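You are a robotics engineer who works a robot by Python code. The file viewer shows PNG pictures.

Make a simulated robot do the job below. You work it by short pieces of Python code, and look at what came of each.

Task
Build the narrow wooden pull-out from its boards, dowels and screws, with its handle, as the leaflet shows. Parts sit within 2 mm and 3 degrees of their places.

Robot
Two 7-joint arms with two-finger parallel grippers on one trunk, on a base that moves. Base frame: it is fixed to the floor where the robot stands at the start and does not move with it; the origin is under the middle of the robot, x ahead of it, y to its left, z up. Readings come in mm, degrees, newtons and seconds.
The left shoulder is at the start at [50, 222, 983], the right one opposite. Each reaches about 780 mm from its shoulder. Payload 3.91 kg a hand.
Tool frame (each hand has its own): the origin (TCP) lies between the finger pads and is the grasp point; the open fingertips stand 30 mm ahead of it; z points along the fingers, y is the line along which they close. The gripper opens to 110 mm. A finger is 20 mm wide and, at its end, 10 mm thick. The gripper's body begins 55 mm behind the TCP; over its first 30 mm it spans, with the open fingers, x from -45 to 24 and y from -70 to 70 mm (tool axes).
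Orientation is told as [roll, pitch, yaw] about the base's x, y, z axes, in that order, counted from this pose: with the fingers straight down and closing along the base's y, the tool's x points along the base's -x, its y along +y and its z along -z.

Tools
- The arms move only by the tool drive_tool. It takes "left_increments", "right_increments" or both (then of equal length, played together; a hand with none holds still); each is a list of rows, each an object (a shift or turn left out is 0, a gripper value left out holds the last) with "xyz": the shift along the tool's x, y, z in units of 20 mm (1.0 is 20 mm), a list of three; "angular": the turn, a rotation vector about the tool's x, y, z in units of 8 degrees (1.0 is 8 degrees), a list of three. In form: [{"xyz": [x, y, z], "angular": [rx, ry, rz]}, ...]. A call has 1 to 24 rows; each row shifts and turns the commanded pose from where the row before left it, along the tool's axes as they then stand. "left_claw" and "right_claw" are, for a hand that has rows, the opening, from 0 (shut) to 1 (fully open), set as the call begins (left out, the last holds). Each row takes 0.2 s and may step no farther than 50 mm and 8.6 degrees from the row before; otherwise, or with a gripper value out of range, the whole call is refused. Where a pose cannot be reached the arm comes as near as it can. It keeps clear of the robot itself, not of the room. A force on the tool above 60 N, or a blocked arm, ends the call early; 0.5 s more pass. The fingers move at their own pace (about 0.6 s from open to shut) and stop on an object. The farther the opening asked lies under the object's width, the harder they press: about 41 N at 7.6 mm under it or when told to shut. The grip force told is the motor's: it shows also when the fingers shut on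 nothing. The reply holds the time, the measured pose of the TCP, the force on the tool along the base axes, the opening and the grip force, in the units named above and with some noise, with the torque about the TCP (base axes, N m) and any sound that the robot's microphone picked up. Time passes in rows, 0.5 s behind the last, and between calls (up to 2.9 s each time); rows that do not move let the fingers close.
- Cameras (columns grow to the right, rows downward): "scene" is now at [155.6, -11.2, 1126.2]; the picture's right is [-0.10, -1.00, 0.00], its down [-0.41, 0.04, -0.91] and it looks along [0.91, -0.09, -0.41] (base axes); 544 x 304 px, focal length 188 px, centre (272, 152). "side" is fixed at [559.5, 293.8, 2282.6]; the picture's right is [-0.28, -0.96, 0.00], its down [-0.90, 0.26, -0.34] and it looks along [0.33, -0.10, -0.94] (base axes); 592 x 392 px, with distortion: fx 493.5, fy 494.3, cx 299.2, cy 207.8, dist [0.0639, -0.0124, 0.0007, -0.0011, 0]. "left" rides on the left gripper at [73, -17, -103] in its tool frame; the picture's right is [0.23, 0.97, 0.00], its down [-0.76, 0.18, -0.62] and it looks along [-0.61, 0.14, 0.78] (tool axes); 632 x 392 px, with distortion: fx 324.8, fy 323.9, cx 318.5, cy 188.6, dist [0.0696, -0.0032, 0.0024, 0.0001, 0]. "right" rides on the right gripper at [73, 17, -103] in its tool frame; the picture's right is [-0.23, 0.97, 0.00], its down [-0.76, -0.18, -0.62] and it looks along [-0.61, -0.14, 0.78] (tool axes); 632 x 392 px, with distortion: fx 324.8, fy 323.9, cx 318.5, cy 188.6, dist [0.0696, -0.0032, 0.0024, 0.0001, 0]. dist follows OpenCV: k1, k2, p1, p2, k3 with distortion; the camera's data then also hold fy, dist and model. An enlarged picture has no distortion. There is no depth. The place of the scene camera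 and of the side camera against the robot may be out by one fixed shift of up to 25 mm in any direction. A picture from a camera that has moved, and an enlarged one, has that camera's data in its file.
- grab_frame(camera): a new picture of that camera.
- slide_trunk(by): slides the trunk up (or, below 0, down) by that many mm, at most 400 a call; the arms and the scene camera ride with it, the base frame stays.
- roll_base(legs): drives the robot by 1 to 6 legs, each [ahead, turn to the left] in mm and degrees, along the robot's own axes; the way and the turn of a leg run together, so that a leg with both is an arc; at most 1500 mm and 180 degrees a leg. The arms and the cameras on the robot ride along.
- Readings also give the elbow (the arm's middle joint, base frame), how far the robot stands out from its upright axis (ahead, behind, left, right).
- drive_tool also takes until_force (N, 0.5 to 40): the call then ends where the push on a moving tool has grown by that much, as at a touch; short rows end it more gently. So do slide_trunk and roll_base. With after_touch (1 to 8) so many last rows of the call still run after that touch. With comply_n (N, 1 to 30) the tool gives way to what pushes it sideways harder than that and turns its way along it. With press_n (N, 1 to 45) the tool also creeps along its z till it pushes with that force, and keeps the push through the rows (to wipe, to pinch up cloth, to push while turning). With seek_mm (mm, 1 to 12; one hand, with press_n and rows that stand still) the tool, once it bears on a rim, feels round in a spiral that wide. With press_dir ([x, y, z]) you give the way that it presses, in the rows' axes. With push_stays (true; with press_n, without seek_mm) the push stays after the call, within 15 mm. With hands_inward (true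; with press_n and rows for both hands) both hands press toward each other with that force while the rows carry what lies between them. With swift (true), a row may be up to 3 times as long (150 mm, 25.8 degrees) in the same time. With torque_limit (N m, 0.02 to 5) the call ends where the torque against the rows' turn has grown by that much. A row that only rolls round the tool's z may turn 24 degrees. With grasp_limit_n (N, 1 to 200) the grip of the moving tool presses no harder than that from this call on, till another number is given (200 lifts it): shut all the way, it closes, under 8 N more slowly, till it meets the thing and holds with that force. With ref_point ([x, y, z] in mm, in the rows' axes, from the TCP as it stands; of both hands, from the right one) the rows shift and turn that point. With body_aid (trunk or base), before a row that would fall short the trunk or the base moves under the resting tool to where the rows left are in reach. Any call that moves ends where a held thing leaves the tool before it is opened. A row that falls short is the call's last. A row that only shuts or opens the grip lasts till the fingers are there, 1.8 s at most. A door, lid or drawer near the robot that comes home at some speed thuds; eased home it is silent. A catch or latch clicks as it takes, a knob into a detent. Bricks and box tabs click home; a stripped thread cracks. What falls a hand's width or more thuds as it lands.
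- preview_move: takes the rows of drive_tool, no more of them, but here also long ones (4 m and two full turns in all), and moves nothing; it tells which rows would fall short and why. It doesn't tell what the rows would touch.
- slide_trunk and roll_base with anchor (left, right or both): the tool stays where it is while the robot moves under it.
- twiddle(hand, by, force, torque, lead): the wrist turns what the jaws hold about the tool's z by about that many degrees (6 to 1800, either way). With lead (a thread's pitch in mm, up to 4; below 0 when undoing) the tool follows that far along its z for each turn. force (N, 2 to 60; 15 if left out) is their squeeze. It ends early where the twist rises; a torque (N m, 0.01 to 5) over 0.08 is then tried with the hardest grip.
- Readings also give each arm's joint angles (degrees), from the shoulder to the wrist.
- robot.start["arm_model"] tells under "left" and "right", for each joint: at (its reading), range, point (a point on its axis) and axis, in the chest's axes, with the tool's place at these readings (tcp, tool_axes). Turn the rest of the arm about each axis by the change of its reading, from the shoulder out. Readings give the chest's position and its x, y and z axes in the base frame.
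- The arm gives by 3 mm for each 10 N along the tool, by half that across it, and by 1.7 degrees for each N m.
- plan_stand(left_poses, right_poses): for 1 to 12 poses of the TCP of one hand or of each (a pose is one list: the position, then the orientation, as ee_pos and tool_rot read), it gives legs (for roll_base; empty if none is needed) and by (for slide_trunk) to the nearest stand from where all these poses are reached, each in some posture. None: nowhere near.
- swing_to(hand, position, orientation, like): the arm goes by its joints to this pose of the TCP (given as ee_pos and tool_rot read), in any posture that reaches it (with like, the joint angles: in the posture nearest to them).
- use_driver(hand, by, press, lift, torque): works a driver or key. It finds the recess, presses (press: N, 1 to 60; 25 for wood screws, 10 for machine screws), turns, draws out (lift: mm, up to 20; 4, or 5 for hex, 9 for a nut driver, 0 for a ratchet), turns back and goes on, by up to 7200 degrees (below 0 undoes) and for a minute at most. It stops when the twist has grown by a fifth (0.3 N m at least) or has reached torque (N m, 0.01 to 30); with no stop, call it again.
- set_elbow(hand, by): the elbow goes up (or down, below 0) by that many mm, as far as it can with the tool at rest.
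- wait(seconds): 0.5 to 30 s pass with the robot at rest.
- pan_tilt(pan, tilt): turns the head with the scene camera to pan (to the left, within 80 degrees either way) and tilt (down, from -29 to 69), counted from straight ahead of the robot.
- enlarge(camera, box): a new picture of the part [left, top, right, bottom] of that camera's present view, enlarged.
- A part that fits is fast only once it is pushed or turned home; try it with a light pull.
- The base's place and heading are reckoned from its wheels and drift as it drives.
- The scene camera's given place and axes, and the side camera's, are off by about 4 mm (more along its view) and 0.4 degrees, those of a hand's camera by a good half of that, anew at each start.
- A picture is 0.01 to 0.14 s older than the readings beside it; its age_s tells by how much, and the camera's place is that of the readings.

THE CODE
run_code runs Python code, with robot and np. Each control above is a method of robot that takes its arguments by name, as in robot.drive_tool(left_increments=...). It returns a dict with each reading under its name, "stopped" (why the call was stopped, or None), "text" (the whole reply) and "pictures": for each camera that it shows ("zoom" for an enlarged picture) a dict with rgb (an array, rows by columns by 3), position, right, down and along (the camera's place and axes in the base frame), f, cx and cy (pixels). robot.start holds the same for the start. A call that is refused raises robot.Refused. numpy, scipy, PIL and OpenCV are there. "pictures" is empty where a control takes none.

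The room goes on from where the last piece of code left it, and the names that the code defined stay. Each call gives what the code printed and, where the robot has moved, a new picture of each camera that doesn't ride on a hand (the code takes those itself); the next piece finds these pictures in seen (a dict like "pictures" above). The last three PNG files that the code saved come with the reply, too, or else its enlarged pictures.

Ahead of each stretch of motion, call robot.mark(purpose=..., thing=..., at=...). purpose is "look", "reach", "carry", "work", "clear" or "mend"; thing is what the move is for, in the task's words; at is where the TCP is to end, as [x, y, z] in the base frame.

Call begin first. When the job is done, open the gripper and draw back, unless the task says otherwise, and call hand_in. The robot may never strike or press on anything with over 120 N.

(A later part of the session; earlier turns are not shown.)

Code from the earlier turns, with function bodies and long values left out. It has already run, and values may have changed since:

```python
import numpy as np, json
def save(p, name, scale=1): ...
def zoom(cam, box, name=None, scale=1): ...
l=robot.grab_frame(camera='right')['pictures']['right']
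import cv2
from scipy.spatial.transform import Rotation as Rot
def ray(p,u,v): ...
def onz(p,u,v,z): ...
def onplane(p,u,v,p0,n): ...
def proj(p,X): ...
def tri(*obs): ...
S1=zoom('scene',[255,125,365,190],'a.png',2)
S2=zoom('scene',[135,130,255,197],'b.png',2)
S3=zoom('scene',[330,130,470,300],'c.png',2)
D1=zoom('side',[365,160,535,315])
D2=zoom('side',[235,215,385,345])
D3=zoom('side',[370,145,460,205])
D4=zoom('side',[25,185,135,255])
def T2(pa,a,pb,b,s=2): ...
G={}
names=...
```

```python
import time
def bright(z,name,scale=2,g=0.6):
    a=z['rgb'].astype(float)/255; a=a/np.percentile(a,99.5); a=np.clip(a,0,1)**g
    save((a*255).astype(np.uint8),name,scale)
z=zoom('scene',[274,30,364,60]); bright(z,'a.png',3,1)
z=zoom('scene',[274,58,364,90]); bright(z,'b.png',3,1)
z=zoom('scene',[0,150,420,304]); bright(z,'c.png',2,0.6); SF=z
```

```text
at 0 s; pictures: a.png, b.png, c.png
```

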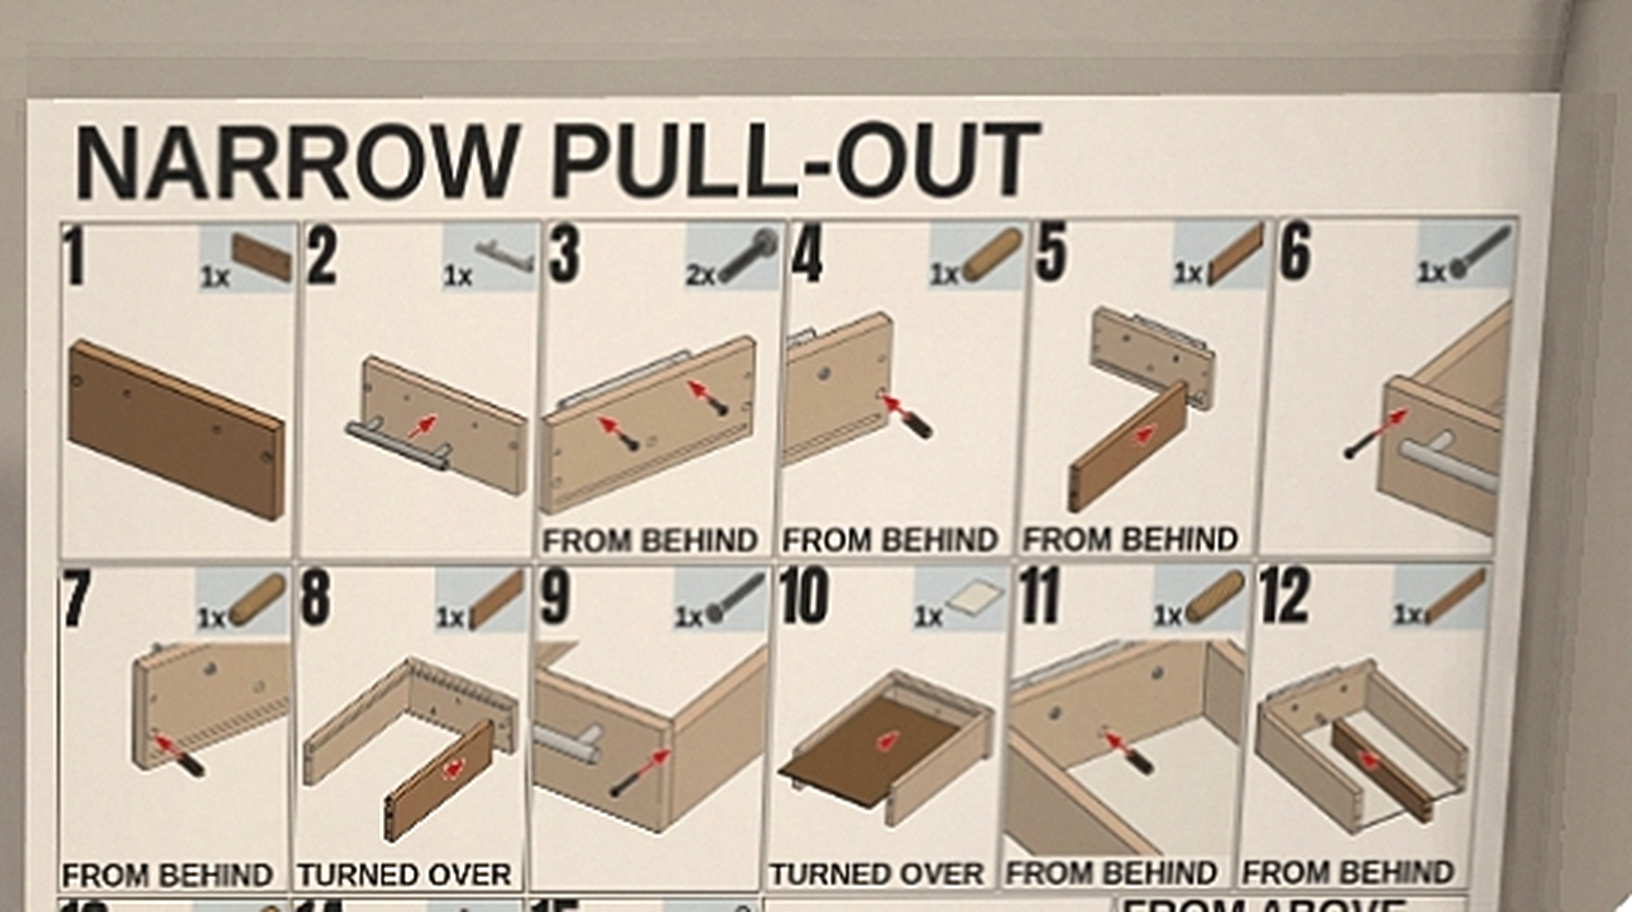

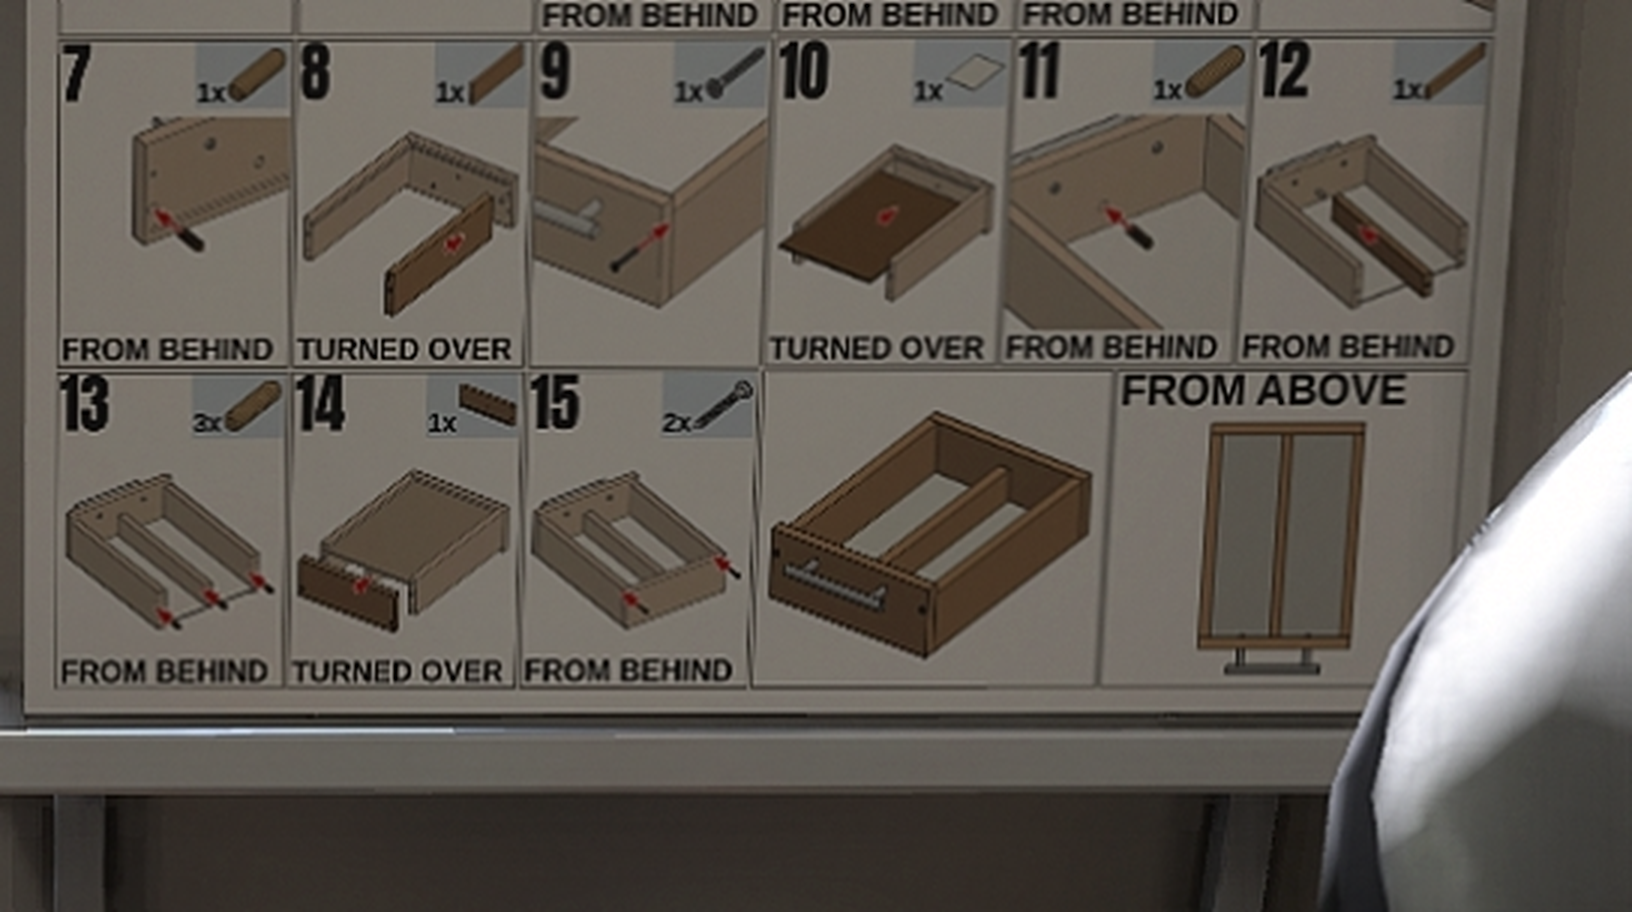

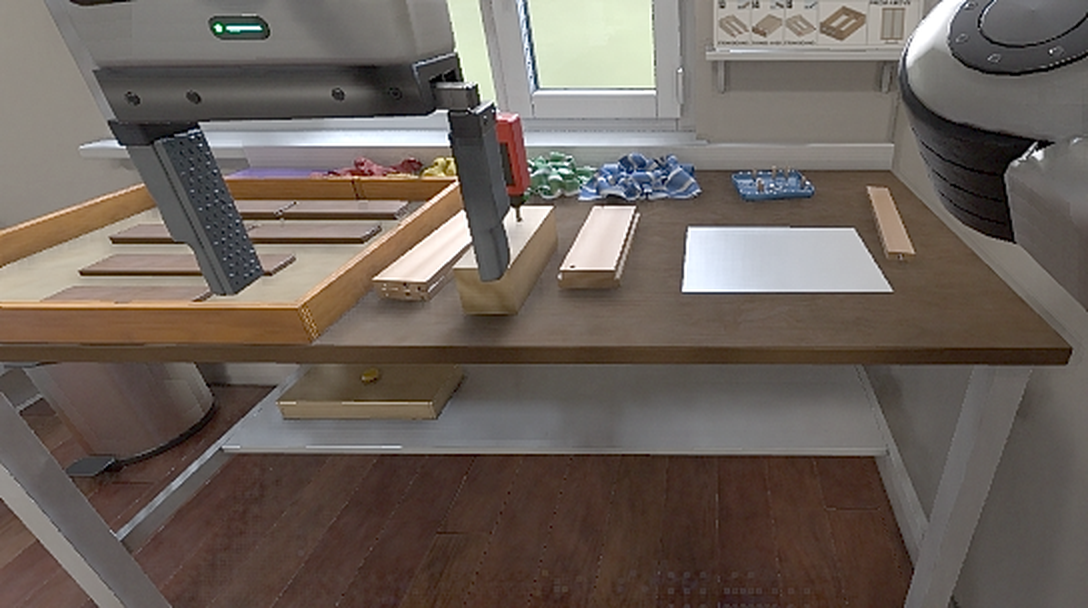

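```python
z=zoom('scene',[95,200,195,256]); bright(z,'a.png',2,0.6)
S4=zoom('scene',[135,160,190,195]); bright(S4,'b.png',2,0.8)
sc0=robot.start['pictures']['scene']; sd0=robot.start['pictures']['side']
for nm,(U,V) in {'edge L':(0,343),'edge M':(560,346),'edge R':(1071,349),'far R':(891,171)}.items():
    print(nm, onz(SF,U/2,V/2,748))
for nm,(u,v) in {'edge R':(549,311),'edge M':(400,338),'edge L':(254,363),'edge LL':(90,392),'far R':(487,131),'far L':(38,203)}.items():
    print(nm, onz(sd0,u,v,748))
for z in (150,200,250,300):
    print(z,'shelf',onz(SF,222/2,447/2,z),onz(SF,880/2,451/2,z),'rail/leg',onz(SF,935/2,570/2,z),onz(SF,120/2,538/2,z))
for nm,(U,V) in {'barL':(268,500),'barR':(746,452),'postL_end':(351,391),'postR_end':(683,356),'postLbase':(346,472),'postRbase':(678,438),'bar top':(510,457),'bar bot':(513,497)}.items():
    print(nm,onz(D4,U/2,V/2,756))
for nm,(U,V) in {'d1':(412,262),'d2':(570,205),'d3':(676,180),'d4':(831,392),'d5':(490,468),'d6':(529,577)}.items():
    print(nm,onz(D3,U/2,V/2,782))
for nm,(U,V) in {'m1':(596,543),'m2':(872,479)}.items():
    print(nm,onz(D3,U/2,V/2,775))
```

```text
edge L [696.17 778.37 748.  ]
edge M [627.   114.72 748.  ]
edge R [ 564.48 -480.71  748.  ]
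far R [1186.71 -548.81  748.  ]
edge R [ 569.89 -497.46  748.  ]
edge M [616.11 -37.7  748.  ]
edge L [668.62 400.96 748.  ]
edge LL [727.06 868.63 748.  ]
far R [1190.78 -568.87  748.  ]
far L [1352.51  952.09  748.  ]
150 shelf [1079.42 1046.45  150.  ] [ 920.03 -497.71  150.  ] rail/leg [ 661.33 -490.35  150.  ] [ 870.44 1076.68  150.  ]
200 shelf [1032.11  992.28  200.  ] [ 880.88 -472.79  200.  ] rail/leg [ 635.43 -465.81  200.  ] [ 833.83 1020.96  200.  ]
250 shelf [984.79 938.11 250.  ] [ 841.73 -447.88  250.  ] rail/leg [ 609.53 -441.27  250.  ] [797.22 965.24 250.  ]
300 shelf [937.47 883.94 300.  ] [ 802.57 -422.96  300.  ] rail/leg [ 583.62 -416.73  300.  ] [760.6  909.52 300.  ]
barL [1245.01  922.04  756.  ]
barR [1221.09  786.56  756.  ]
postL_end [1271.96  894.91  756.  ]
postR_end [1255.82  800.09  756.  ]
postLbase [1247.31  899.26  756.  ]
postRbase [1230.9  805.   756. ]
bar top [1238.66  852.82  756.  ]
bar bot [1226.16  853.56  756.  ]
d1 [1138.71 -227.4   782.  ]
d2 [1142.57 -271.71  782.  ]
d3 [1141.66 -300.26  782.  ]
d4 [1075.3  -316.62  782.  ]
d5 [1079.63 -226.54  782.  ]
d6 [1049.09 -225.55  782.  ]
m1 [1055.37 -247.42  775.  ]
m2 [1052.41 -320.61  775.  ]
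at 0 s; pictures: a.png, b.png
```

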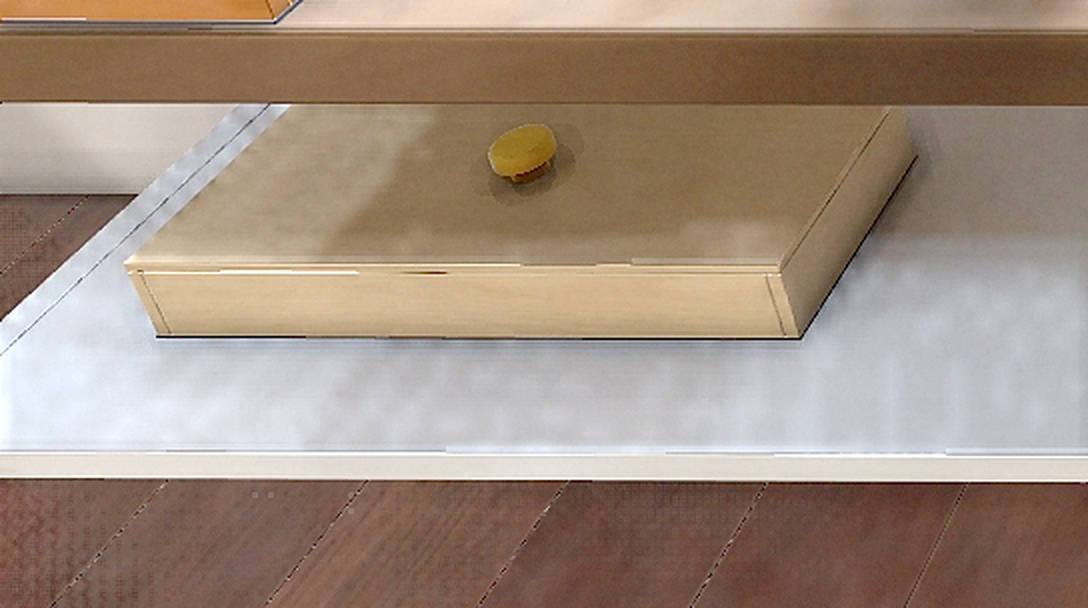

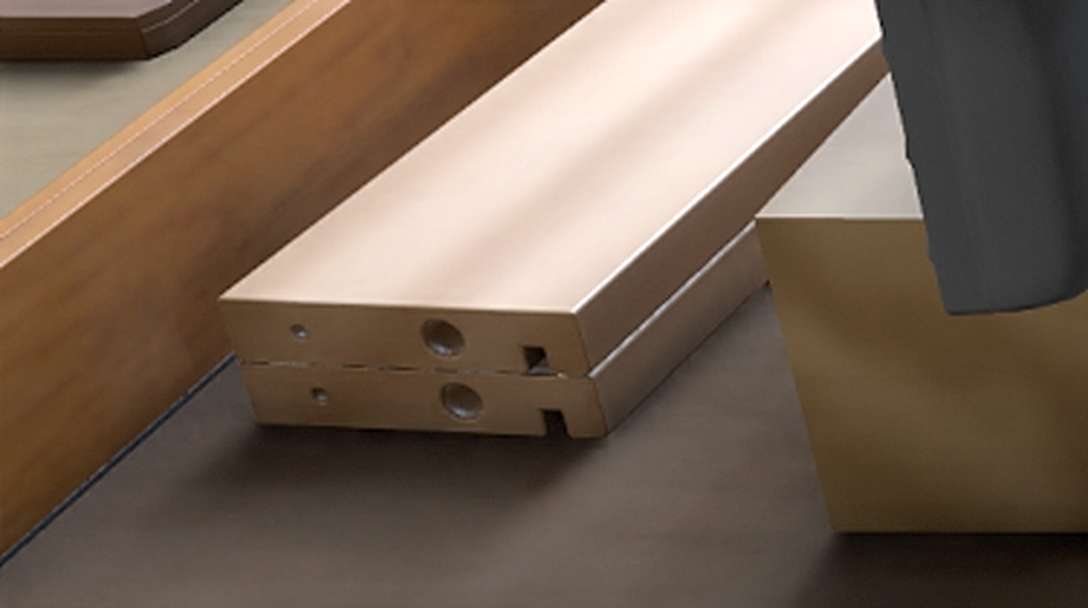

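```python
AM=robot.start['arm_model']
R0=np.array([[-1,0,0],[0,1,0],[0,0,-1.]])
def rpy2R(rpy): return Rot.from_euler('xyz',rpy,degrees=True).as_matrix()@R0
def R2rpy(R): return Rot.from_matrix(R@R0.T).as_euler('xyz',degrees=True)
def rv(v): return Rot.from_rotvec(np.radians(v)).as_matrix()
def unit(v): v=np.array(v,float); return v/np.linalg.norm(v)
def rod(a,t):
    K=np.array([[0,-a[2],a[1]],[a[2],0,-a[0]],[-a[1],a[0],0]]); return np.eye(3)+np.sin(t)*K+(1-np.cos(t))*K@K
MD={h:dict(at=np.array(AM[h]['at']),P=np.array(AM[h]['point']),A=np.array([unit(a) for a in AM[h]['axis']]),tcp=np.array(AM[h]['tcp']),R=np.array(AM[h]['tool_axes']).T,lim=np.array(AM[h]['range'])) for h in AM}
def fk(h,q):
    m=MD[h]; R=np.eye(3); t=np.zeros(3); P=[];A=[]
    for i in range(7):
        P.append(R@m['P'][i]+t); A.append(R@m['A'][i])
        Ri=rod(m['A'][i],np.radians(q[i]-m['at'][i])); t=t+R@(m['P'][i]-Ri@m['P'][i]); R=R@Ri
    return R@m['tcp']+t, R@m['R'], np.array(P), np.array(A)
def ik(h,p,R,q0,it=60,marg=1.0):
    m=MD[h]; q=np.array(q0,float); lo=m['lim'][:,0]+marg; hi=m['lim'][:,1]-marg
    for k in range(it):
        x,Rx,P,A=fk(h,q); e=np.r_[p-x, 200*Rot.from_matrix(R@Rx.T).as_rotvec()]
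        if np.linalg.norm(e)<0.3: break
        J=np.r_[np.cross(A,x-P).T,200*A.T]
        act=np.ones(7)
        for _ in range(3):
            Ja=J*act; dq=Ja.T@np.linalg.solve(Ja@Ja.T+100*np.eye(6),e)
            bad=((q<=lo+1e-6)&(dq<0))|((q>=hi-1e-6)&(dq>0))
            if not bad.any(): break
            act[bad]=0
        dq=np.degrees(dq); dq*=min(1,25/max(1e-9,np.abs(dq).max())); q=np.clip(q+dq,lo,hi)
    return q,np.linalg.norm(e)
for h in MD:
    print(h,fk(h,np.zeros(7))[0],'\n',fk(h,np.zeros(7))[1],'\n',fk(h,np.zeros(7))[2],'\n',fk(h,np.zeros(7))[3])
TH=np.radians(-6.3); TO=np.array([567.,-490,0]); RT=rod(np.array([0,0,1.]),TH)
def W(u,v,z): return TO+RT@np.array([u,v,z],float)
def UV(p): return RT.T@(np.array(p,float)-TO)
for k in G: print(k,UV(G[k]))
print(UV([1233,854,756]),UV([0,0,0]),UV([1055,-247,775]),UV([1052,-320,775]),UV([1142,-300,782]))
print(robot.plan_stand(left_poses=[[1233,854,782,0,0,-100]]))
print(robot.plan_stand(right_poses=[[1052,-320,900,0,0,0],[1142,-300,800,0,0,0]]))
```

```text
left [  50.15  222.22 -775.67] 
 [[-1. -0.  0.]
 [-0.  1. -0.]
 [-0. -0. -1.]] 
 [[  50.    157.8     0.  ]
 [  50.    222.2     0.  ]
 [  49.98  222.23  -89.28]
 [  69.96  222.23 -297.65]
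 [  49.99  222.24 -389.89]
 [  50.05  222.24 -585.67]
 [  50.09  222.25 -640.67]] 
 [[ 0. -1.  0.]
 [ 1.  0.  0.]
 [-0.  0.  1.]
 [-0. -1.  0.]
 [-0.  0.  1.]
 [-0. -1.  0.]
 [-0.  0.  1.]]
right [  50.06 -222.18 -775.66] 
 [[-1. -0.  0.]
 [-0.  1. -0.]
 [-0. -0. -1.]] 
 [[  50.   -157.8     0.  ]
 [  50.   -222.2     0.  ]
 [  49.98 -222.23  -89.28]
 [  70.   -222.16 -297.61]
 [  50.01 -222.2  -389.84]
 [  50.01 -222.21 -585.66]
 [  50.03 -222.21 -640.66]] 
 [[ 0. -1.  0.]
 [-1.  0. -0.]
 [ 0.  0. -1.]
 [ 0. -1. -0.]
 [ 0. -0. -1.]
 [ 0. -1.  0.]
 [ 0. -0. -1.]]
sheet far left [309.21 465.27 752.52]
sheet far right [313.45 172.86 751.04]
sheet near right [112.28 172.05 750.96]
sheet near left [108.64 464.4  751.85]
div far left [483.47 100.9  763.19]
div far right [476.77  61.63 763.46]
div near right [200.77 110.69 762.94]
div near left [206.06 150.41 763.2 ]
back far left [341.57 636.11 778.58]
back far right [342.03 560.66 778.86]
back near right [120.98 559.7  778.61]
back near left [121.26 634.93 777.81]
hole far [334.54 619.82 778.34]
hole near [128.98 618.84 778.45]
front near left [120.08 640.6  763.55]
front near right [121.15 553.53 763.16]
front far right [342.35 554.61 763.57]
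side near left [ 91.09 879.01 777.45]
side near right [ 86.56 805.22 778.08]
block near left [ 55.83 745.35 818.76]
block far right [247.19 676.93 818.82]
[ 514.5  1408.97  756.  ] [-617.35  424.82    0.  ] [458.39 295.08 775.  ] [463.42 222.19 775.  ] [550.68 251.95 782.  ]
{'stopped': None, 'text': 'legs: None\nby: None', 'legs': None, 'by': None, 'pictures': {}}
{'stopped': None, 'text': 'legs: [[0.0, -21.8], [403.9, 0.0], [0.0, 81.8]]\nby: 0.0', 'legs': [[0.0, -21.8], [403.9, 0.0], [0.0, 81.8]], 'by': 0.0, 'pictures': {}}
at 0 s; pictures: scene, side
```

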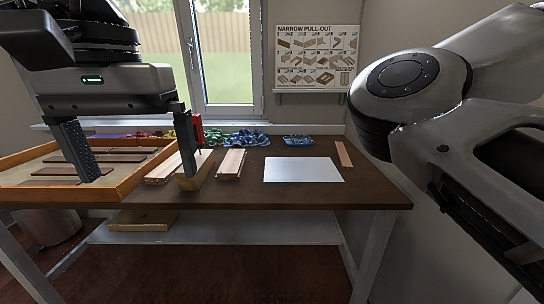

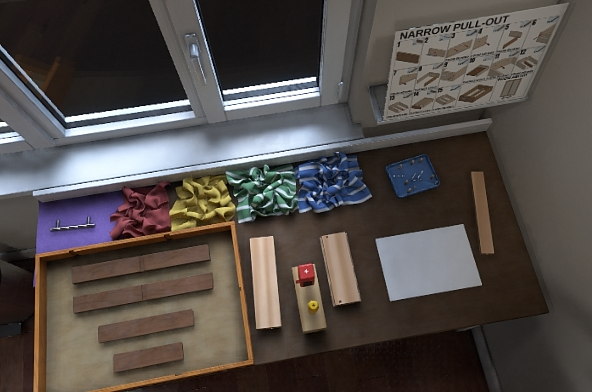

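```python
def stand_of(legs,xyh=None):
    x,y,h=robot.start['robot x, y, heading'] if xyh is None else xyh
    for a,t in legs:
        if abs(t)<1e-6: x+=a*np.cos(np.radians(h)); y+=a*np.sin(np.radians(h))
        else:
            r=a/np.radians(t); x+=r*(np.sin(np.radians(h+t))-np.sin(np.radians(h))); y-=r*(np.cos(np.radians(h+t))-np.cos(np.radians(h)))
        h+=t
    uv=UV([x,y,0]); return np.round([uv[0],uv[1],h-np.degrees(TH)],0)
t0=time.time()
for hand,u,v,z,yaw in [('left',514,1409,782,84),('left',514,1409,782,-96),('left',480,1409,782,-96),('left',400,1409,782,-96),('left',514,1100,782,-96),('left',560,900,782,-96),('right',560,600,782,0),('right',600,600,782,0),('right',630,600,782,0)]:
    r=robot.plan_stand(**{hand+'_poses':[list(W(u,v,z))+[0,0,yaw]]})
    print(hand,u,v,z,yaw,r['legs'],r['by'], None if r['legs'] is None else stand_of(r['legs']))
for u in (350,400,430,460,500):
    r=robot.plan_stand(left_poses=[list(W(u,900,782))+[0,0,0]],right_poses=[list(W(u,456,782))+[0,0,0]])
    print('both',u,r['legs'],r['by'], None if r['legs'] is None else stand_of(r['legs']))
print(time.time()-t0)
```

```text
left 514 1409 782 84 None None None
left 514 1409 782 -96 None None None
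left 480 1409 782 -96 [[0.0, 59.0], [874.6, 0.0], [0.0, -119.0]] 0.0 [-252. 1215.  -54.]
left 400 1409 782 -96 [[0.0, 48.8], [797.3, 0.0], [0.0, -63.8]] 0.0 [-162. 1074.   -9.]
left 514 1100 782 -96 [[0.0, 45.0], [636.4, 0.0], [0.0, -105.0]] 0.0 [-220.  917.  -54.]
left 560 900 782 -96 [[0.0, 39.8], [585.8, 0.0], [0.0, -129.8]] 0.0 [-212.  843.  -84.]
right 560 600 782 0 [[0.0, 18.4], [474.3, 0.0], [0.0, 71.6]] 0.0 [-188.  619.   96.]
right 600 600 782 0 None None None
right 630 600 782 0 None None None
both 350 [[0.0, 35.5], [645.2, 0.0], [0.0, -35.5]] 0.0 [-137.  850.    6.]
both 400 [[0.0, 35.5], [645.2, 0.0], [0.0, -35.5]] 0.0 [-137.  850.    6.]
both 430 None None None
both 460 None None None
both 500 None None None
8.084685802459717
at 0 s; pictures: scene, side
```

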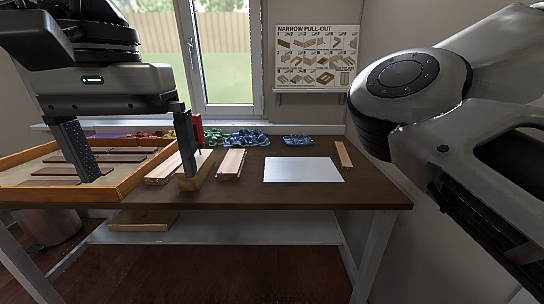

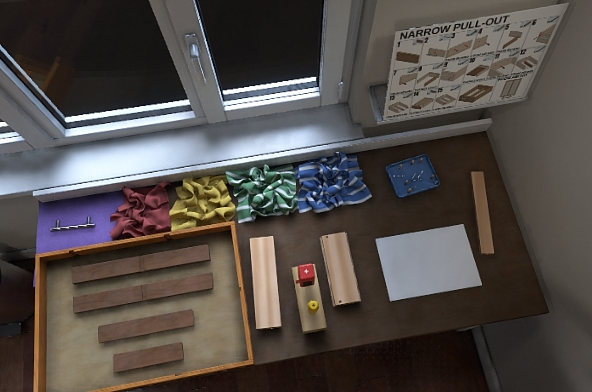

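```python
import warnings; warnings.filterwarnings('ignore')
LIM=MD['left']['lim']
def wrap(a): return (a+180)%360-180
def Ryv(a):
    c,s=np.cos(a),np.sin(a); return np.array([[c,0,s],[0,1,0],[-s,0,c]])
SW=np.radians(np.arange(0,360,4.0))
def aik(h,p,R,sw=SW):
    "all joint solutions (chest frame) over the elbow swivel; returns q (n,7), elbow (n,3), wrist"
    M=np.diag([1,-1,1.]) if h=='right' else np.eye(3)
    p=M@p; Rr=M@(R@R0.T)@M; z=-Rr[:,2]
    S=np.array([50,222.2,0]); Wp=p-190*z; d=Wp-S; L=np.linalg.norm(d)
    a=np.array([20,0,-297.6]); b=np.array([-20,0,-288.0]); L1=np.linalg.norm(a); L2=np.linalg.norm(b)
    c=(L*L-L1*L1-L2*L2)/(2*L1*L2)
    if abs(c)>1: return np.zeros((0,7)),np.zeros((0,3)),M@Wp
    q4=np.arccos(c)+np.arctan2(20,297.6)+np.arctan2(20,288.)
    w0=a+Ryv(-q4)@b; e1=w0/np.linalg.norm(w0); e2=np.array([0,1.,0]); F0=np.c_[e1,e2,np.cross(e1,e2)]
    n=d/L; r1=np.cross(n,[0.01,0.02,1.]); r1/=np.linalg.norm(r1); r2=np.cross(n,r1)
    y=np.outer(np.cos(sw),r1)+np.outer(np.sin(sw),r2)
    F=np.stack([np.tile(n,(len(sw),1)),y,np.cross(n,y)],2); Ru=F@F0.T
    E=S+Ru@a
    e=Rot.from_matrix(Ru).as_euler('YXZ',degrees=True)
    sh=[np.c_[-e[:,0],e[:,1],e[:,2]], np.c_[wrap(-e[:,0]+180),wrap(180-e[:,1]),wrap(e[:,2]+180)]]
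    Rw=np.transpose(Ru@Ryv(-q4),(0,2,1))@Rr
    w=Rot.from_matrix(Rw).as_euler('ZYZ',degrees=True)
    wr=[np.c_[w[:,0],-w[:,1],w[:,2]], np.c_[wrap(w[:,0]+180),w[:,1],wrap(w[:,2]+180)]]
    Q=np.concatenate([np.c_[s,np.full(len(sw),np.degrees(q4)),t] for s in sh for t in wr]); EE=np.tile(E,(4,1))
    ok=((Q>=LIM[:,0])&(Q<=LIM[:,1])).all(1)
    return Q[ok],EE[ok]@M,M@Wp
def margin(Q): return np.minimum(Q-LIM[:,0],LIM[:,1]-Q).min(-1)
for h in ('left','right'):
    x,R,_,_=fk(h,MD[h]['at']); Q,E,Wp=aik(h,x,R); i=np.argmin(np.abs(Q-MD[h]['at']).sum(1)); print(h,len(Q),Q[i],MD[h]['at'],E[i])
def ori(z,y):
    z=unit(z); y=np.array(y,float); y=unit(y-z*(y@z)); return np.c_[np.cross(y,z),y,z]
def orix(z,x):
    z=unit(z); x=np.array(x,float); x=unit(x-z*(x@z)); return np.c_[x,np.cross(z,x),z]
def Rz(d): return rod(np.array([0,0,1.]),np.radians(d))
def Rx(d): return rod(np.array([1.,0,0]),np.radians(d))
def Ry(d): return rod(np.array([0,1.,0]),np.radians(d))
def boxd(P):
    P=np.atleast_2d(P); d=np.c_[np.maximum(0,np.maximum(P[:,0]-60,-70-P[:,0])),np.maximum(0,np.abs(P[:,1])-95),np.maximum(0,P[:,2]-200)]
    return np.linalg.norm(d,axis=1)-50
def feas(h,st,zc,p,R,wallv=70):
    "table-frame pose from stance st=(u,v,psi); best joint margin"
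    Rb=Rz(st[2]); o=np.array([st[0],st[1],zc]); pc=Rb.T@(np.array(p)-o); Rc=Rb.T@R
    Q,E,Wp=aik(h,pc,Rc,SW[::2])
    if not len(Q): return -99,None
    Et=E@Rb.T+o
    ok=(Et[:,1]>wallv)&((Et[:,0]<-60)|(Et[:,2]>840))&(boxd(E)>50)&(boxd((E+Wp)/2)>50)&(boxd(Wp)[0]>55)&(boxd((Wp+pc)/2)[0]>60)
    if not ok.any(): return -50,None
    m=margin(Q[ok]); i=np.argmax(m); return m[i],Q[ok][i]
dn=[0,0,-1]
def tasks(vc):
    T={}
    anyyaw=[Rz(a)@R0 for a in range(-180,180,45)]
    T['driver']=([ (200,711,990)],[Rz(90)@R0,Rz(-90)@R0,R0,Rz(180)@R0])
    T['m1']=([(458,295,950)],anyyaw); T['m2']=([(463,222,950)],anyyaw)
    T['drvR']=([(-11,vc-48,940)],anyyaw); T['drvL']=([(-11,vc+48,940)],anyyaw)
    T['dowfar']=([(550,252,800)],anyyaw)
    T['dowR']=([(24,vc-103,800)],anyyaw); T['dowL']=([(24,vc+103,800)],anyyaw)
    T['side45']=([(205,845,790)],[ori([1,0,-1],[0,1,0])])
    T['side0']=([(225,845,795)],[R0,Rz(180)@R0])
    T['putL45']=([(14,vc+103+20,950)],[orix([0,-1,-1],[0,1,-1]),orix([0,-1,-1],[0,-1,1])])
    T['putR90']=([(14,vc-103-25,950)],[orix([0,1,0],[0,0,1]),orix([0,1,0],[0,0,-1])])
    T['drvTopR']=([(-11,vc-103,1240)],anyyaw); T['drvTopL']=([(-11,vc+103,1240)],anyyaw)
    T['dowTopR']=([(24,vc-103,1090)],anyyaw)
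    T['div']=([(340,105,795)],[Rz(-10)@R0,Rz(170)@R0])
    return T
def best(h,st,ps,Rs,zcs):
    return max(((feas(h,st,zc,ps[0],R)[0],zc) for R in Rs for zc in zcs))
t0=time.time()
for st,vc in [((-215,330,55),545),((-215,380,45),545),((-230,400,45),545),((-260,380,55),545),((-260,420,40),545),((-280,380,65),545),((-200,330,70),560)]:
    T=tasks(vc); out={k:best('right',st,*T[k],(1000,1120,1240)) for k in T}
    hold={}
    for yaw in (0,-30):
        for s in (1,-1):
            hold[(yaw,s)]=[round(feas('left',st,zc,(-35,vc,z),ori(Rz(yaw)@[1,0,0],[0,0,s]))[0]) for zc,z in ((1000,757),(1120,757),(1240,757),(1240,1040))]
    print(st,vc,{k:(round(a),b) for k,(a,b) in out.items()},'\n   ',hold)
print(time.time()-t0)
```

```text
left 52 [ 111.92   34.02  -75.72   99.56  -66.05  111.91 -107.32] [ 112.45   34.12  -76.41   99.55  -65.74  111.49 -107.52] [287.06 372.63 100.71]
right 37 [107.47 -16.53  57.37 117.85  55.1  112.56  66.49] [105.21 -15.08  55.1  117.86  55.96 114.77  64.83] [ 323.48 -153.68   97.37]
(-215, 330, 55) 545 {'driver': (38, 1240), 'm1': (40, 1240), 'm2': (51, 1240), 'drvR': (14, 1000), 'drvL': (35, 1000), 'dowfar': (36, 1000), 'dowR': (22, 1240), 'dowL': (39, 1000), 'side45': (-99, 1240), 'side0': (-99, 1240), 'putL45': (2, 1120), 'putR90': (16, 1240), 'drvTopR': (12, 1240), 'drvTopL': (32, 1240), 'dowTopR': (13, 1000), 'div': (48, 1240)} 
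    {(0, 1): [14, 40, 46, 7], (0, -1): [14, 40, 46, 7], (-30, 1): [24, 49, 45, 17], (-30, -1): [24, 49, 45, 17]}
(-215, 380, 45) 545 {'driver': (36, 1240), 'm1': (40, 1240), 'm2': (40, 1240), 'drvR': (11, 1000), 'drvL': (32, 1000), 'dowfar': (31, 1000), 'dowR': (21, 1240), 'dowL': (34, 1120), 'side45': (-99, 1240), 'side0': (-99, 1240), 'putL45': (1, 1120), 'putR90': (16, 1240), 'drvTopR': (12, 1120), 'drvTopL': (29, 1240), 'dowTopR': (14, 1000), 'div': (40, 1000)} 
    {(0, 1): [-50, -50, -50, -50], (0, -1): [-50, -50, -50, -50], (-30, 1): [15, 40, 51, 7], (-30, -1): [15, 40, 51, 7]}
(-230, 400, 45) 545 {'driver': (38, 1240), 'm1': (40, 1240), 'm2': (40, 1240), 'drvR': (8, 1000), 'drvL': (27, 1000), 'dowfar': (-99, 1240), 'dowR': (19, 1240), 'dowL': (37, 1120), 'side45': (0, 1000), 'side0': (-99, 1240), 'putL45': (6, 1240), 'putR90': (17, 1240), 'drvTopR': (10, 1120), 'drvTopL': (32, 1240), 'dowTopR': (12, 1000), 'div': (45, 1000)} 
    {(0, 1): [-50, -50, -50, -50], (0, -1): [-50, -50, -50, -50], (-30, 1): [16, 41, 48, 8], (-30, -1): [16, 41, 48, 8]}
(-260, 380, 55) 545 {'driver': (37, 1240), 'm1': (41, 1240), 'm2': (47, 1240), 'drvR': (5, 1000), 'drvL': (24, 1000), 'dowfar': (-99, 1240), 'dowR': (18, 1240), 'dowL': (43, 1240), 'side45': (18, 1000), 'side0': (-99, 1240), 'putL45': (14, 1240), 'putR90': (19, 1240), 'drvTopR': (10, 1120), 'drvTopL': (30, 1240), 'dowTopR': (15, 1000), 'div': (54, 1240)} 
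    {(0, 1): [-50, -50, -50, -50], (0, -1): [-50, -50, -50, -50], (-30, 1): [26, 51, 37, 19], (-30, -1): [26, 51, 37, 19]}
(-260, 420, 40) 545 {'driver': (37, 1240), 'm1': (41, 1240), 'm2': (42, 1240), 'drvR': (9, 1000), 'drvL': (28, 1000), 'dowfar': (-99, 1240), 'dowR': (21, 1240), 'dowL': (38, 1120), 'side45': (-99, 1240), 'side0': (-99, 1240), 'putL45': (5, 1240), 'putR90': (20, 1240), 'drvTopR': (9, 1120), 'drvTopL': (32, 1240), 'dowTopR': (13, 1000), 'div': (61, 1240)} 
    {(0, 1): [-50, -50, -50, -50], (0, -1): [-50, -50, -50, -50], (-30, 1): [16, 42, 45, 9], (-30, -1): [16, 42, 45, 9]}
(-280, 380, 65) 545 {'driver': (37, 1240), 'm1': (50, 1240), 'm2': (48, 1240), 'drvR': (-99, 1240), 'drvL': (17, 1000), 'dowfar': (-99, 1240), 'dowR': (14, 1240), 'dowL': (45, 1240), 'side45': (32, 1120), 'side0': (11, 1000), 'putL45': (17, 1240), 'putR90': (21, 1240), 'drvTopR': (9, 1120), 'drvTopL': (25, 1240), 'dowTopR': (11, 1000), 'div': (45, 1000)} 
    {(0, 1): [27, 41, 27, 20], (0, -1): [27, 41, 27, 20], (-30, 1): [36, 40, 24, 29], (-30, -1): [36, 40, 24, 29]}
(-200, 330, 70) 560 {'driver': (37, 1240), 'm1': (47, 1120), 'm2': (46, 1120), 'drvR': (7, 1000), 'drvL': (26, 1000), 'dowfar': (51, 1120), 'dowR': (16, 1240), 'dowL': (44, 1240), 'side45': (25, 1000), 'side0': (24, 1000), 'putL45': (14, 1240), 'putR90': (-50, 1240), 'drvTopR': (10, 1120), 'drvTopL': (29, 1240), 'dowTopR': (15, 1000), 'div': (41, 1120)} 
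    {(0, 1): [21, 46, 40, 13], (0, -1): [21, 46, 40, 13], (-30, 1): [34, 51, 33, 28], (-30, -1): [34, 45, 33, 28]}
1.3449466228485107
at 0 s; pictures: none, as the robot has not moved
```

```python
S={k:v for k,v in robot.start.items() if k not in('pictures','arm_model')}
def upd(r):
    for k,v in r.items():
        if k not in ('pictures',): S[k]=v
    return r
def pose(h): return np.array(S[h+'_ee_pos'],float), rpy2R(S[h+'_tool_rot'])
def rot_between(Ra,Rb): return Rot.from_matrix(Ra.T@Rb).as_rotvec(degrees=True)
def ang(Ra,Rb): return np.linalg.norm(rot_between(Ra,Rb))
def dense(wps,blend=40):
    "waypoints [(p,R)...] -> dense smooth list"
    P=[];Q=[]
    for (p0,R0_),(p1,R1_) in zip(wps[:-1],wps[1:]):
        w=rot_between(R0_,R1_); n=max(2,int(max(np.linalg.norm(p1-p0),np.linalg.norm(w)*5)/1.0))
        for t in np.arange(n)/n:
            P.append(p0+(p1-p0)*t); Q.append(Rot.from_matrix(R0_@rv(w*t)).as_quat())
    P.append(wps[-1][0]); Q.append(Rot.from_matrix(wps[-1][1]).as_quat())
    P=np.array(P);Q=np.array(Q)
    for i in range(1,len(Q)):
        if Q[i]@Q[i-1]<0: Q[i]*=-1
    if blend>0 and len(wps)>2:
        n=len(P); P2=P.copy(); Q2=Q.copy()
        for i in range(n):
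            k=min(int(blend),i,n-1-i); P2[i]=P[i-k:i+k+1].mean(0); Q2[i]=Q[i-k:i+k+1].mean(0)
        P,Q=P2,Q2/np.linalg.norm(Q2,axis=1)[:,None]
    return P,Q
def sample(P,Q,v,w,n=None,ease=True):
    dp=np.linalg.norm(np.diff(P,axis=0),axis=1); da=np.degrees((Rot.from_quat(Q[:-1]).inv()*Rot.from_quat(Q[1:])).magnitude())
    s=np.r_[0,np.cumsum(np.maximum(np.maximum(dp/v,da/w),1e-9))]; L=s[-1]
    need=max(1,int(np.ceil(L+(1.6 if ease and L>0.4 else 0))))
    if n is None: n=need
    wt=np.ones(n)
    if ease and n>=3:
        wt[0]=0.5; wt[-1]=0.3
        if n>=4: wt[-2]=0.7
    c=np.cumsum(wt)/wt.sum()*L
    out=[]
    for x in c:
        p=np.array([np.interp(x,s,P[:,i]) for i in range(3)]); q=np.array([np.interp(x,s,Q[:,i]) for i in range(4)])
        out.append((p,Rot.from_quat(q/np.linalg.norm(q)).as_matrix()))
    return out,need
def torows(start,pts):
    p,R=start; rows=[]
    for p1,R1 in pts:
        rows.append({'xyz':[float(x) for x in R.T@(p1-p)/20],'angular':[float(x) for x in rot_between(R,R1)/8]}); p,R=p1,R1
    return rows
def plan(paths,v=42,w=8,blend=40,ease=True,start=None):
    D={};st={}
    for h,wps in paths.items():
        st[h]=pose(h) if start is None or h not in start else start[h]; L=[st[h]]
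        for x in wps:
            if isinstance(x,tuple) and len(x)==2: L.append((np.array(x[0],float),L[-1][1] if x[1] is None else x[1]))
            else: L.append((np.array(x,float),L[-1][1]))
        D[h]=dense(L,blend)
    n=max(sample(*D[h],v,w,ease=ease)[1] for h in D)
    return {h:torows(st[h],sample(*D[h],v,w,n,ease)[0]) for h in D}
def prev(paths,**k):
    rows=plan(paths,**k); n=len(next(iter(rows.values())))
    if n>24:
        k=dict(k); f=n/22; k['v']=k.get('v',42)*f*1.1; k['w']=k.get('w',8)*f*1.1; rows=plan(paths,**k)
    r=robot.preview_move(**{h+'_increments':rows[h] for h in rows}); return r
def brief(hs=('left','right')):
    for h in hs:
        p,R=pose(h); print(f"{h}: uvz {UV(p)} z_ax {RT.T@R[:,2]} x_ax {RT.T@R[:,0]} F {RT.T@np.array(S[h+'_ft_force'])} T {RT.T@np.array(S[h+'_ft_torque'])} w {S[h+'_grip_width']} g {S[h+'_grasp_force']}\n    q {S[h+'_joint angles']} elbow {UV(S[h+'_elbow'])}")
KNOWN=('t:','left_','right_','trunk travel','robot x','stands out','chest ','head pan')
def extra(r):
    for l in r['text'].split('\n'):
        if l and not l.startswith(KNOWN): print('  >>',l)
def go(paths,claw=None,v=42,w=8,blend=40,ease=True,check=True,start=None,quiet=False,**kw):
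    if check:
        r=prev(paths,v=v,w=w,blend=blend,ease=ease,start=start)
        if not okprev(r): print('PREVIEW:',r['text']); raise RuntimeError('preview')
    rows=plan(paths,v,w,blend,ease,start); n=len(next(iter(rows.values())))
    nc=int(np.ceil(n/24)); cuts=np.linspace(0,n,nc+1).round().astype(int)
    for a,b in zip(cuts[:-1],cuts[1:]):
        args={h+'_increments':rows[h][a:b] for h in rows}
        for h,c in (claw or {}).items(): args[h+'_claw']=float(np.clip(c/110,0,1))
        r=upd(robot.drive_tool(**args,**kw)); extra(r)
        if r['stopped']: print('STOPPED',r['stopped']); break
    if not quiet: brief(paths.keys())
    return r
p,R=pose('right')
r=prev({'right':[(p+[40,70,15],R),([400,-190,1050],R)]}); print(r)
r=prev({'right':[(p+[40,70,15],R),([900,-190,1050],R)]}); print(r)
```

```text
{'stopped': None, 'text': 'right hand would fall short: row 2, 3, 4, 5, 6, 7, 8, 9 (row 2: joint 2, 6 at its end (1 is at the shoulder); short by 16.0 mm and 0.0 degrees; another posture of the arm reaches the last pose; with body_aid the robot looks for a place from which the rows are in reach)', 'right hand would fall short': 'row 2, 3, 4, 5, 6, 7, 8, 9 (row 2: joint 2, 6 at its end (1 is at the shoulder); short by 16.0 mm and 0.0 degrees; another posture of the arm reaches the last pose; with body_aid the robot looks for a place from which the rows are in reach)', 'pictures': {}}
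{'stopped': None, 'text': 'right hand would fall short: row 2, 3, 4, 5, 6, 7, 8, 9, 10, 11, 12, 13, 14, 15, 16, 17, 18, 19 (row 2: joint 2, 6 at its end (1 is at the shoulder); short by 22.0 mm and 0.0 degrees; no clear posture reaches the last pose from here; it does with the base 450.0 mm ahead and 0.0 to the left; with body_aid the robot looks for a place from which the rows are in reach)', 'right hand would fall short': 'row 2, 3, 4, 5, 6, 7, 8, 9, 10, 11, 12, 13, 14, 15, 16, 17, 18, 19 (row 2: joint 2, 6 at its end (1 is at the shoulder); short by 22.0 mm and 0.0 degrees; no clear posture reaches the last pose from here; it does with the base 450.0 mm ahead and 0.0 to the left; with body_aid the robot looks for a place from which the rows are in reach)', 'pictures': {}}
at 0 s; pictures: scene, side
```

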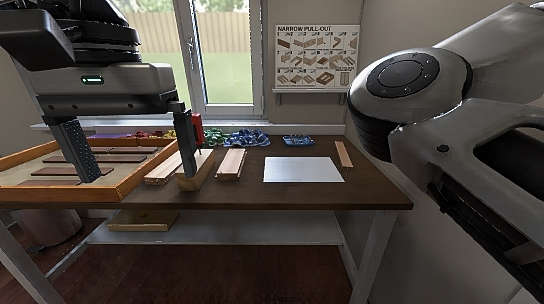

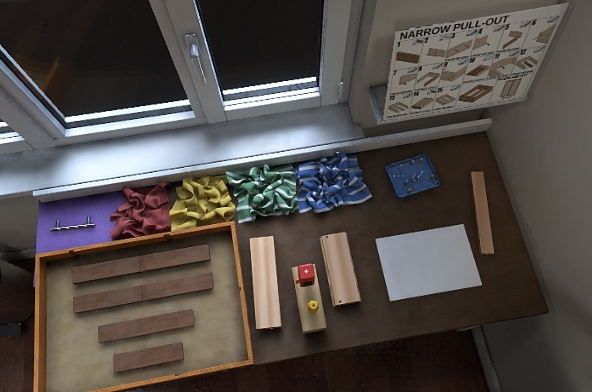

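```python
def okprev(r): return 'would fall short' not in r['text']
def sols(h,st,zc,p,R,wallv=70):
    Rb=Rz(st[2]); o=np.array([st[0],st[1],zc]); pc=Rb.T@(np.array(p)-o); Rc=Rb.T@R
    Q,E,Wp=aik(h,pc,Rc)
    if not len(Q): return Q,E
    Et=E@Rb.T+o
    ok=(Et[:,1]>wallv)&(boxd(E)>50)&(boxd((E+Wp)/2)>50)
    return Q[ok],Et[ok]
def fams(Q,E):
    out=[]
    for sgn in (1,-1):
        for s2 in (0,1):
            m=(np.sign(Q[:,5])==sgn)&((Q[:,1]>90)==s2)
            if m.any():
                mg=np.minimum(Q[m]-LIM[:,0],LIM[:,1]-Q[m])[:,:6].min(1); i=np.argmax(mg); out.append(f"n={m.sum()} m={mg[i]:.0f} q={Q[m][i].round()} E={E[m][i].round()}")
    return '\n      '.join(out)
st=(-240,340,70); vc=560
for zc in (1100,1220):
    print('zc',zc)
    for k,p,R in [('back',(231,598,796),R0),('driver',(200,711,990),Rz(90)@R0),('m2',(463,222,950),R0),('dowfar',(550,252,800),R0),('drvR',(-11,vc-48,940),Rz(70)@R0),('drvL',(-11,vc+48,940),Rz(70)@R0),('dowR',(24,vc-103,800),Rz(70)@R0),('drvTopR',(-11,vc-103,1240),Rz(70)@R0),('drvTopL',(-11,vc+103,1240),Rz(70)@R0),('dowTopR',(24,vc-103,1090),Rz(70)@R0)]:
        Q,E=sols('right',st,zc,p,R); print(' ',k,'\n     ',fams(Q,E) if len(Q) else None)
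```

```text
zc 1100
  back 
      n=24 m=41 q=[ 79.  70. -98. 103. -98.  73. -75.] E=[ 283.  328. 1074.]
      n=9 m=11 q=[-55. 135.  12. 103. -68.  38. -80.] E=[ 245.  413. 1207.]
      n=31 m=41 q=[ 79.  70. -98. 103.  82. -73. 105.] E=[ 283.  328. 1074.]
      n=9 m=11 q=[-55. 135.  12. 103. 112. -38. 100.] E=[ 245.  413. 1207.]
  driver 
      n=18 m=29 q=[ 118.   47. -117.   84.  -71.   86. -167.] E=[ 245.  426. 1193.]
      n=5 m=10 q=[ -56.  136.   53.   84.  -65.   81. -169.] E=[ 235.  427. 1217.]
      n=21 m=29 q=[ 118.   47. -117.   84.  109.  -86.   13.] E=[ 245.  426. 1193.]
      n=9 m=10 q=[-56. 136.  53.  84. 115. -81.  11.] E=[ 235.  427. 1217.]
  m2 
      n=35 m=43 q=[126.  42.  93.  76.  56.  72. 138.] E=[ 246.  394. 1220.]
      n=42 m=28 q=[  69.  119.  -77.   76.  -79.   87. -153.] E=[ 198.  107. 1150.]
      n=31 m=41 q=[ 123.   42.   92.   76. -120.  -74.  -43.] E=[ 248.  401. 1211.]
      n=41 m=28 q=[ 69. 119. -77.  76. 101. -87.  27.] E=[ 198.  107. 1150.]
  dowfar 
      n=42 m=26 q=[ 74.  62. 120.  28.  79.  76. 160.] E=[ 280.  331. 1056.]
      n=73 m=26 q=[  74.   62.  120.   28. -101.  -76.  -20.] E=[ 280.  331. 1056.]
  drvR 
      None
  drvL 
      n=21 m=17 q=[ 90.  42. -83. 127. -86.  95. -95.] E=[ 240.  468. 1102.]
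      n=4 m=5 q=[ -59.  142.   63.  127.  -74.   70. -100.] E=[ 217.  456. 1221.]
      n=21 m=17 q=[ 90.  42. -83. 127.  94. -95.  85.] E=[ 240.  468. 1102.]
      n=4 m=5 q=[-59. 142.  63. 127. 106. -70.  80.] E=[ 217.  456. 1221.]
  dowR 
      None
  drvTopR 
      n=4 m=4 q=[ 164.   47.  -98.  112.  -24.  111. -105.] E=[ 199.  300. 1308.]
      n=11 m=9 q=[   1.  137.   60.  112.  -19.  106. -118.] E=[ 165.  251. 1331.]
      n=4 m=4 q=[ 164.   47.  -98.  112.  156. -111.   75.] E=[ 199.  300. 1308.]
      n=9 m=6 q=[  -7.  135.   71.  112.  158. -109.   68.] E=[ 184.  274. 1320.]
  drvTopL 
      n=15 m=14 q=[ 156.   17. -125.   77.  -30.  101. -135.] E=[  98.  405. 1360.]
      n=13 m=14 q=[ 156.   17. -125.   77.  150. -101.   45.] E=[  98.  405. 1360.]
  dowTopR 
      n=9 m=3 q=[109.  60. -56. 141. -42. 111. -87.] E=[ 272.  366. 1164.]
      n=17 m=3 q=[-57. 117. 108. 141. -42. 106. -93.] E=[ 270.  337. 1187.]
      n=9 m=3 q=[ 109.   60.  -56.  141.  138. -111.   93.] E=[ 272.  366. 1164.]
      n=17 m=3 q=[ -57.  117.  108.  141.  138. -106.   87.] E=[ 270.  337. 1187.]
zc 1220
  back 
      n=39 m=53 q=[  59.   61.  -94.   90. -106.   60.  -77.] E=[ 269.  354. 1136.]
      n=57 m=53 q=[ 59.  61. -94.  90.  74. -60. 103.] E=[ 269.  354. 1136.]
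  driver 
      n=23 m=38 q=[  97.   49. -109.   86.  -84.   77. -164.] E=[ 257.  435. 1241.]
      n=2 m=4 q=[ -62.  142.   36.   86.  -61.   59. -171.] E=[ 224.  460. 1320.]
      n=25 m=38 q=[  97.   49. -109.   86.   96.  -77.   16.] E=[ 257.  435. 1241.]
      n=4 m=4 q=[-62. 142.  36.  86. 119. -59.   9.] E=[ 224.  460. 1320.]
  m2 
      n=52 m=41 q=[ 91.  45. 106.  74.  85.  74. 131.] E=[ 265.  417. 1216.]
      n=44 m=34 q=[  42.  113.  -89.   74.  -56.   56. -160.] E=[ 228.  153. 1293.]
      n=51 m=41 q=[ 91.  45. 106.  74. -95. -74. -49.] E=[ 265.  417. 1216.]
      n=46 m=34 q=[ 42. 113. -89.  74. 124. -56.  20.] E=[ 228.  153. 1293.]
  dowfar 
      None
  drvR 
      n=20 m=0 q=[  28.   44.  -53.  144. -126.  113. -102.] E=[ 208.  355. 1026.]
      n=20 m=0 q=[  28.   44.  -53.  144.   54. -113.   78.] E=[ 208.  355. 1026.]
  drvL 
      n=23 m=20 q=[  66.   42.  -83.  124. -110.   92.  -99.] E=[ 232.  451. 1126.]
      n=23 m=20 q=[ 66.  42. -83. 124.  70. -92.  81.] E=[ 232.  451. 1126.]
  dowR 
      n=23 m=12 q=[  -4.   53.  -48.  132. -151.   86. -120.] E=[ 202.  233. 1029.]
      n=2 m=2 q=[ 168.  132.  141.  132. -154.   89. -126.] E=[ 177.  213. 1013.]
      n=33 m=12 q=[ -31.   -3.   -2.  132.   -3. -101.   -0.] E=[-75. 188. 955.]
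      n=2 m=2 q=[168. 132. 141. 132.  26. -89.  54.] E=[ 177.  213. 1013.]
  drvTopR 
      n=11 m=8 q=[123.  52. -64. 136. -37. 106. -83.] E=[ 252.  386. 1333.]
      n=17 m=8 q=[-57. 128. 116. 136. -37. 106. -83.] E=[ 252.  386. 1333.]
      n=11 m=8 q=[ 123.   52.  -64.  136.  143. -106.   97.] E=[ 252.  386. 1333.]
      n=17 m=8 q=[ -57.  128.  116.  136.  143. -106.   97.] E=[ 252.  386. 1333.]
  drvTopL 
      n=20 m=27 q=[ 141.   28. -114.   99.  -46.   88. -120.] E=[ 164.  433. 1425.]
      n=20 m=27 q=[ 141.   28. -114.   99.  134.  -88.   60.] E=[ 164.  433. 1425.]
  dowTopR 
      None
at 0 s; pictures: none, as the robot has not moved
```

```python
rc=robot.grab_frame(camera='right')['pictures']['right']
for nm,(U,V) in {'base1':(605,10),'base2':(640,345),'frame':(575,5),'leg foot':(655,180)}.items():
    X=onz(rc,U/2,V/2,0); print(nm,X,UV(X))
for z in (1030,1050): print('handle stem',z,onz(rc,110/2,270/2,z),onz(rc,430/2,250/2,z))
X,e=tri((sc0,273,90),(sd0,377,124)); print('shelf left front',UV(X),e)
X,e=tri((sc0,276,25),(sd0,394,30)); print('leaflet top left',UV(X),e)
X,e=tri((SF,891/2,146/2),(sd0,491,118)); print('backsplash',UV(X),e)
for nm,(u,v) in {'blue1':(371,196),'blue2':(335,207),'blue3':(299,212),'big drawer corner':(254,363)}.items(): print(nm,UV(onz(sd0,u,v,755)))
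p,R=pose('right')
for tgt,Rt in [([430,-260,960],R),([450,-280,1000],Ry(-15)@R),([400,-300,1000],Ry(-25)@R)]:
    r=prev({'right':[(p+[8,35,-5],Ry(-5)@R),(tgt,Rt)]}); print(r['text'])
```

```text
base1 [ 327.24 -471.09    0.  ] [-240.38   -7.51    0.  ]
base2 [ 938.89 -558.67    0.  ] [377.18 -27.45   0.  ]
frame [ 311.14 -512.83    0.  ] [-251.81  -50.77    0.  ]
leg foot [ 596.66 -452.59    0.  ] [25.37 40.44  0.  ]
handle stem 1030 [ 189.21 -466.13 1030.  ] [ 195.93 -421.09 1030.  ]
handle stem 1050 [ 182.28 -446.35 1050.  ] [ 187.42 -411.9  1050.  ]
shelf left front [ 579.48  436.25 1015.6 ] [4.14, 4.14]
leaflet top left [ 657.42  423.31 1318.12] [3.46, 3.46]
backsplash [648.41   0.5  803.36] [8.78, 8.78]
blue1 [458.05 440.6  755.  ]
blue2 [440.3  565.97 755.  ]
blue3 [443.34 685.94 755.  ]
big drawer corner [  2.8  896.19 755.  ]
right hand would fall short: row 2, 3, 4, 5, 6, 7, 8 (row 2: joint 2, 6 at its end (1 is at the shoulder); short by 17.0 mm and 1.0 degrees; another posture of the arm reaches the last pose; with body_aid the robot looks for a place from which the rows are in reach)
right hand would fall short: row 2, 3, 4, 5, 6, 7, 8 (row 2: joint 2, 6 at its end (1 is at the shoulder); short by 17.0 mm and 1.0 degrees; another posture of the arm reaches the last pose; with body_aid the robot looks for a place from which the rows are in reach)
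right hand would fall short: row 2, 3, 4, 5, 6, 7 (row 2: joint 2, 6 at its end (1 is at the shoulder); short by 13.0 mm and 2.0 degrees; another posture of the arm reaches the last pose; with body_aid the robot looks for a place from which the rows are in reach)
at 0 s; pictures: scene, side
```

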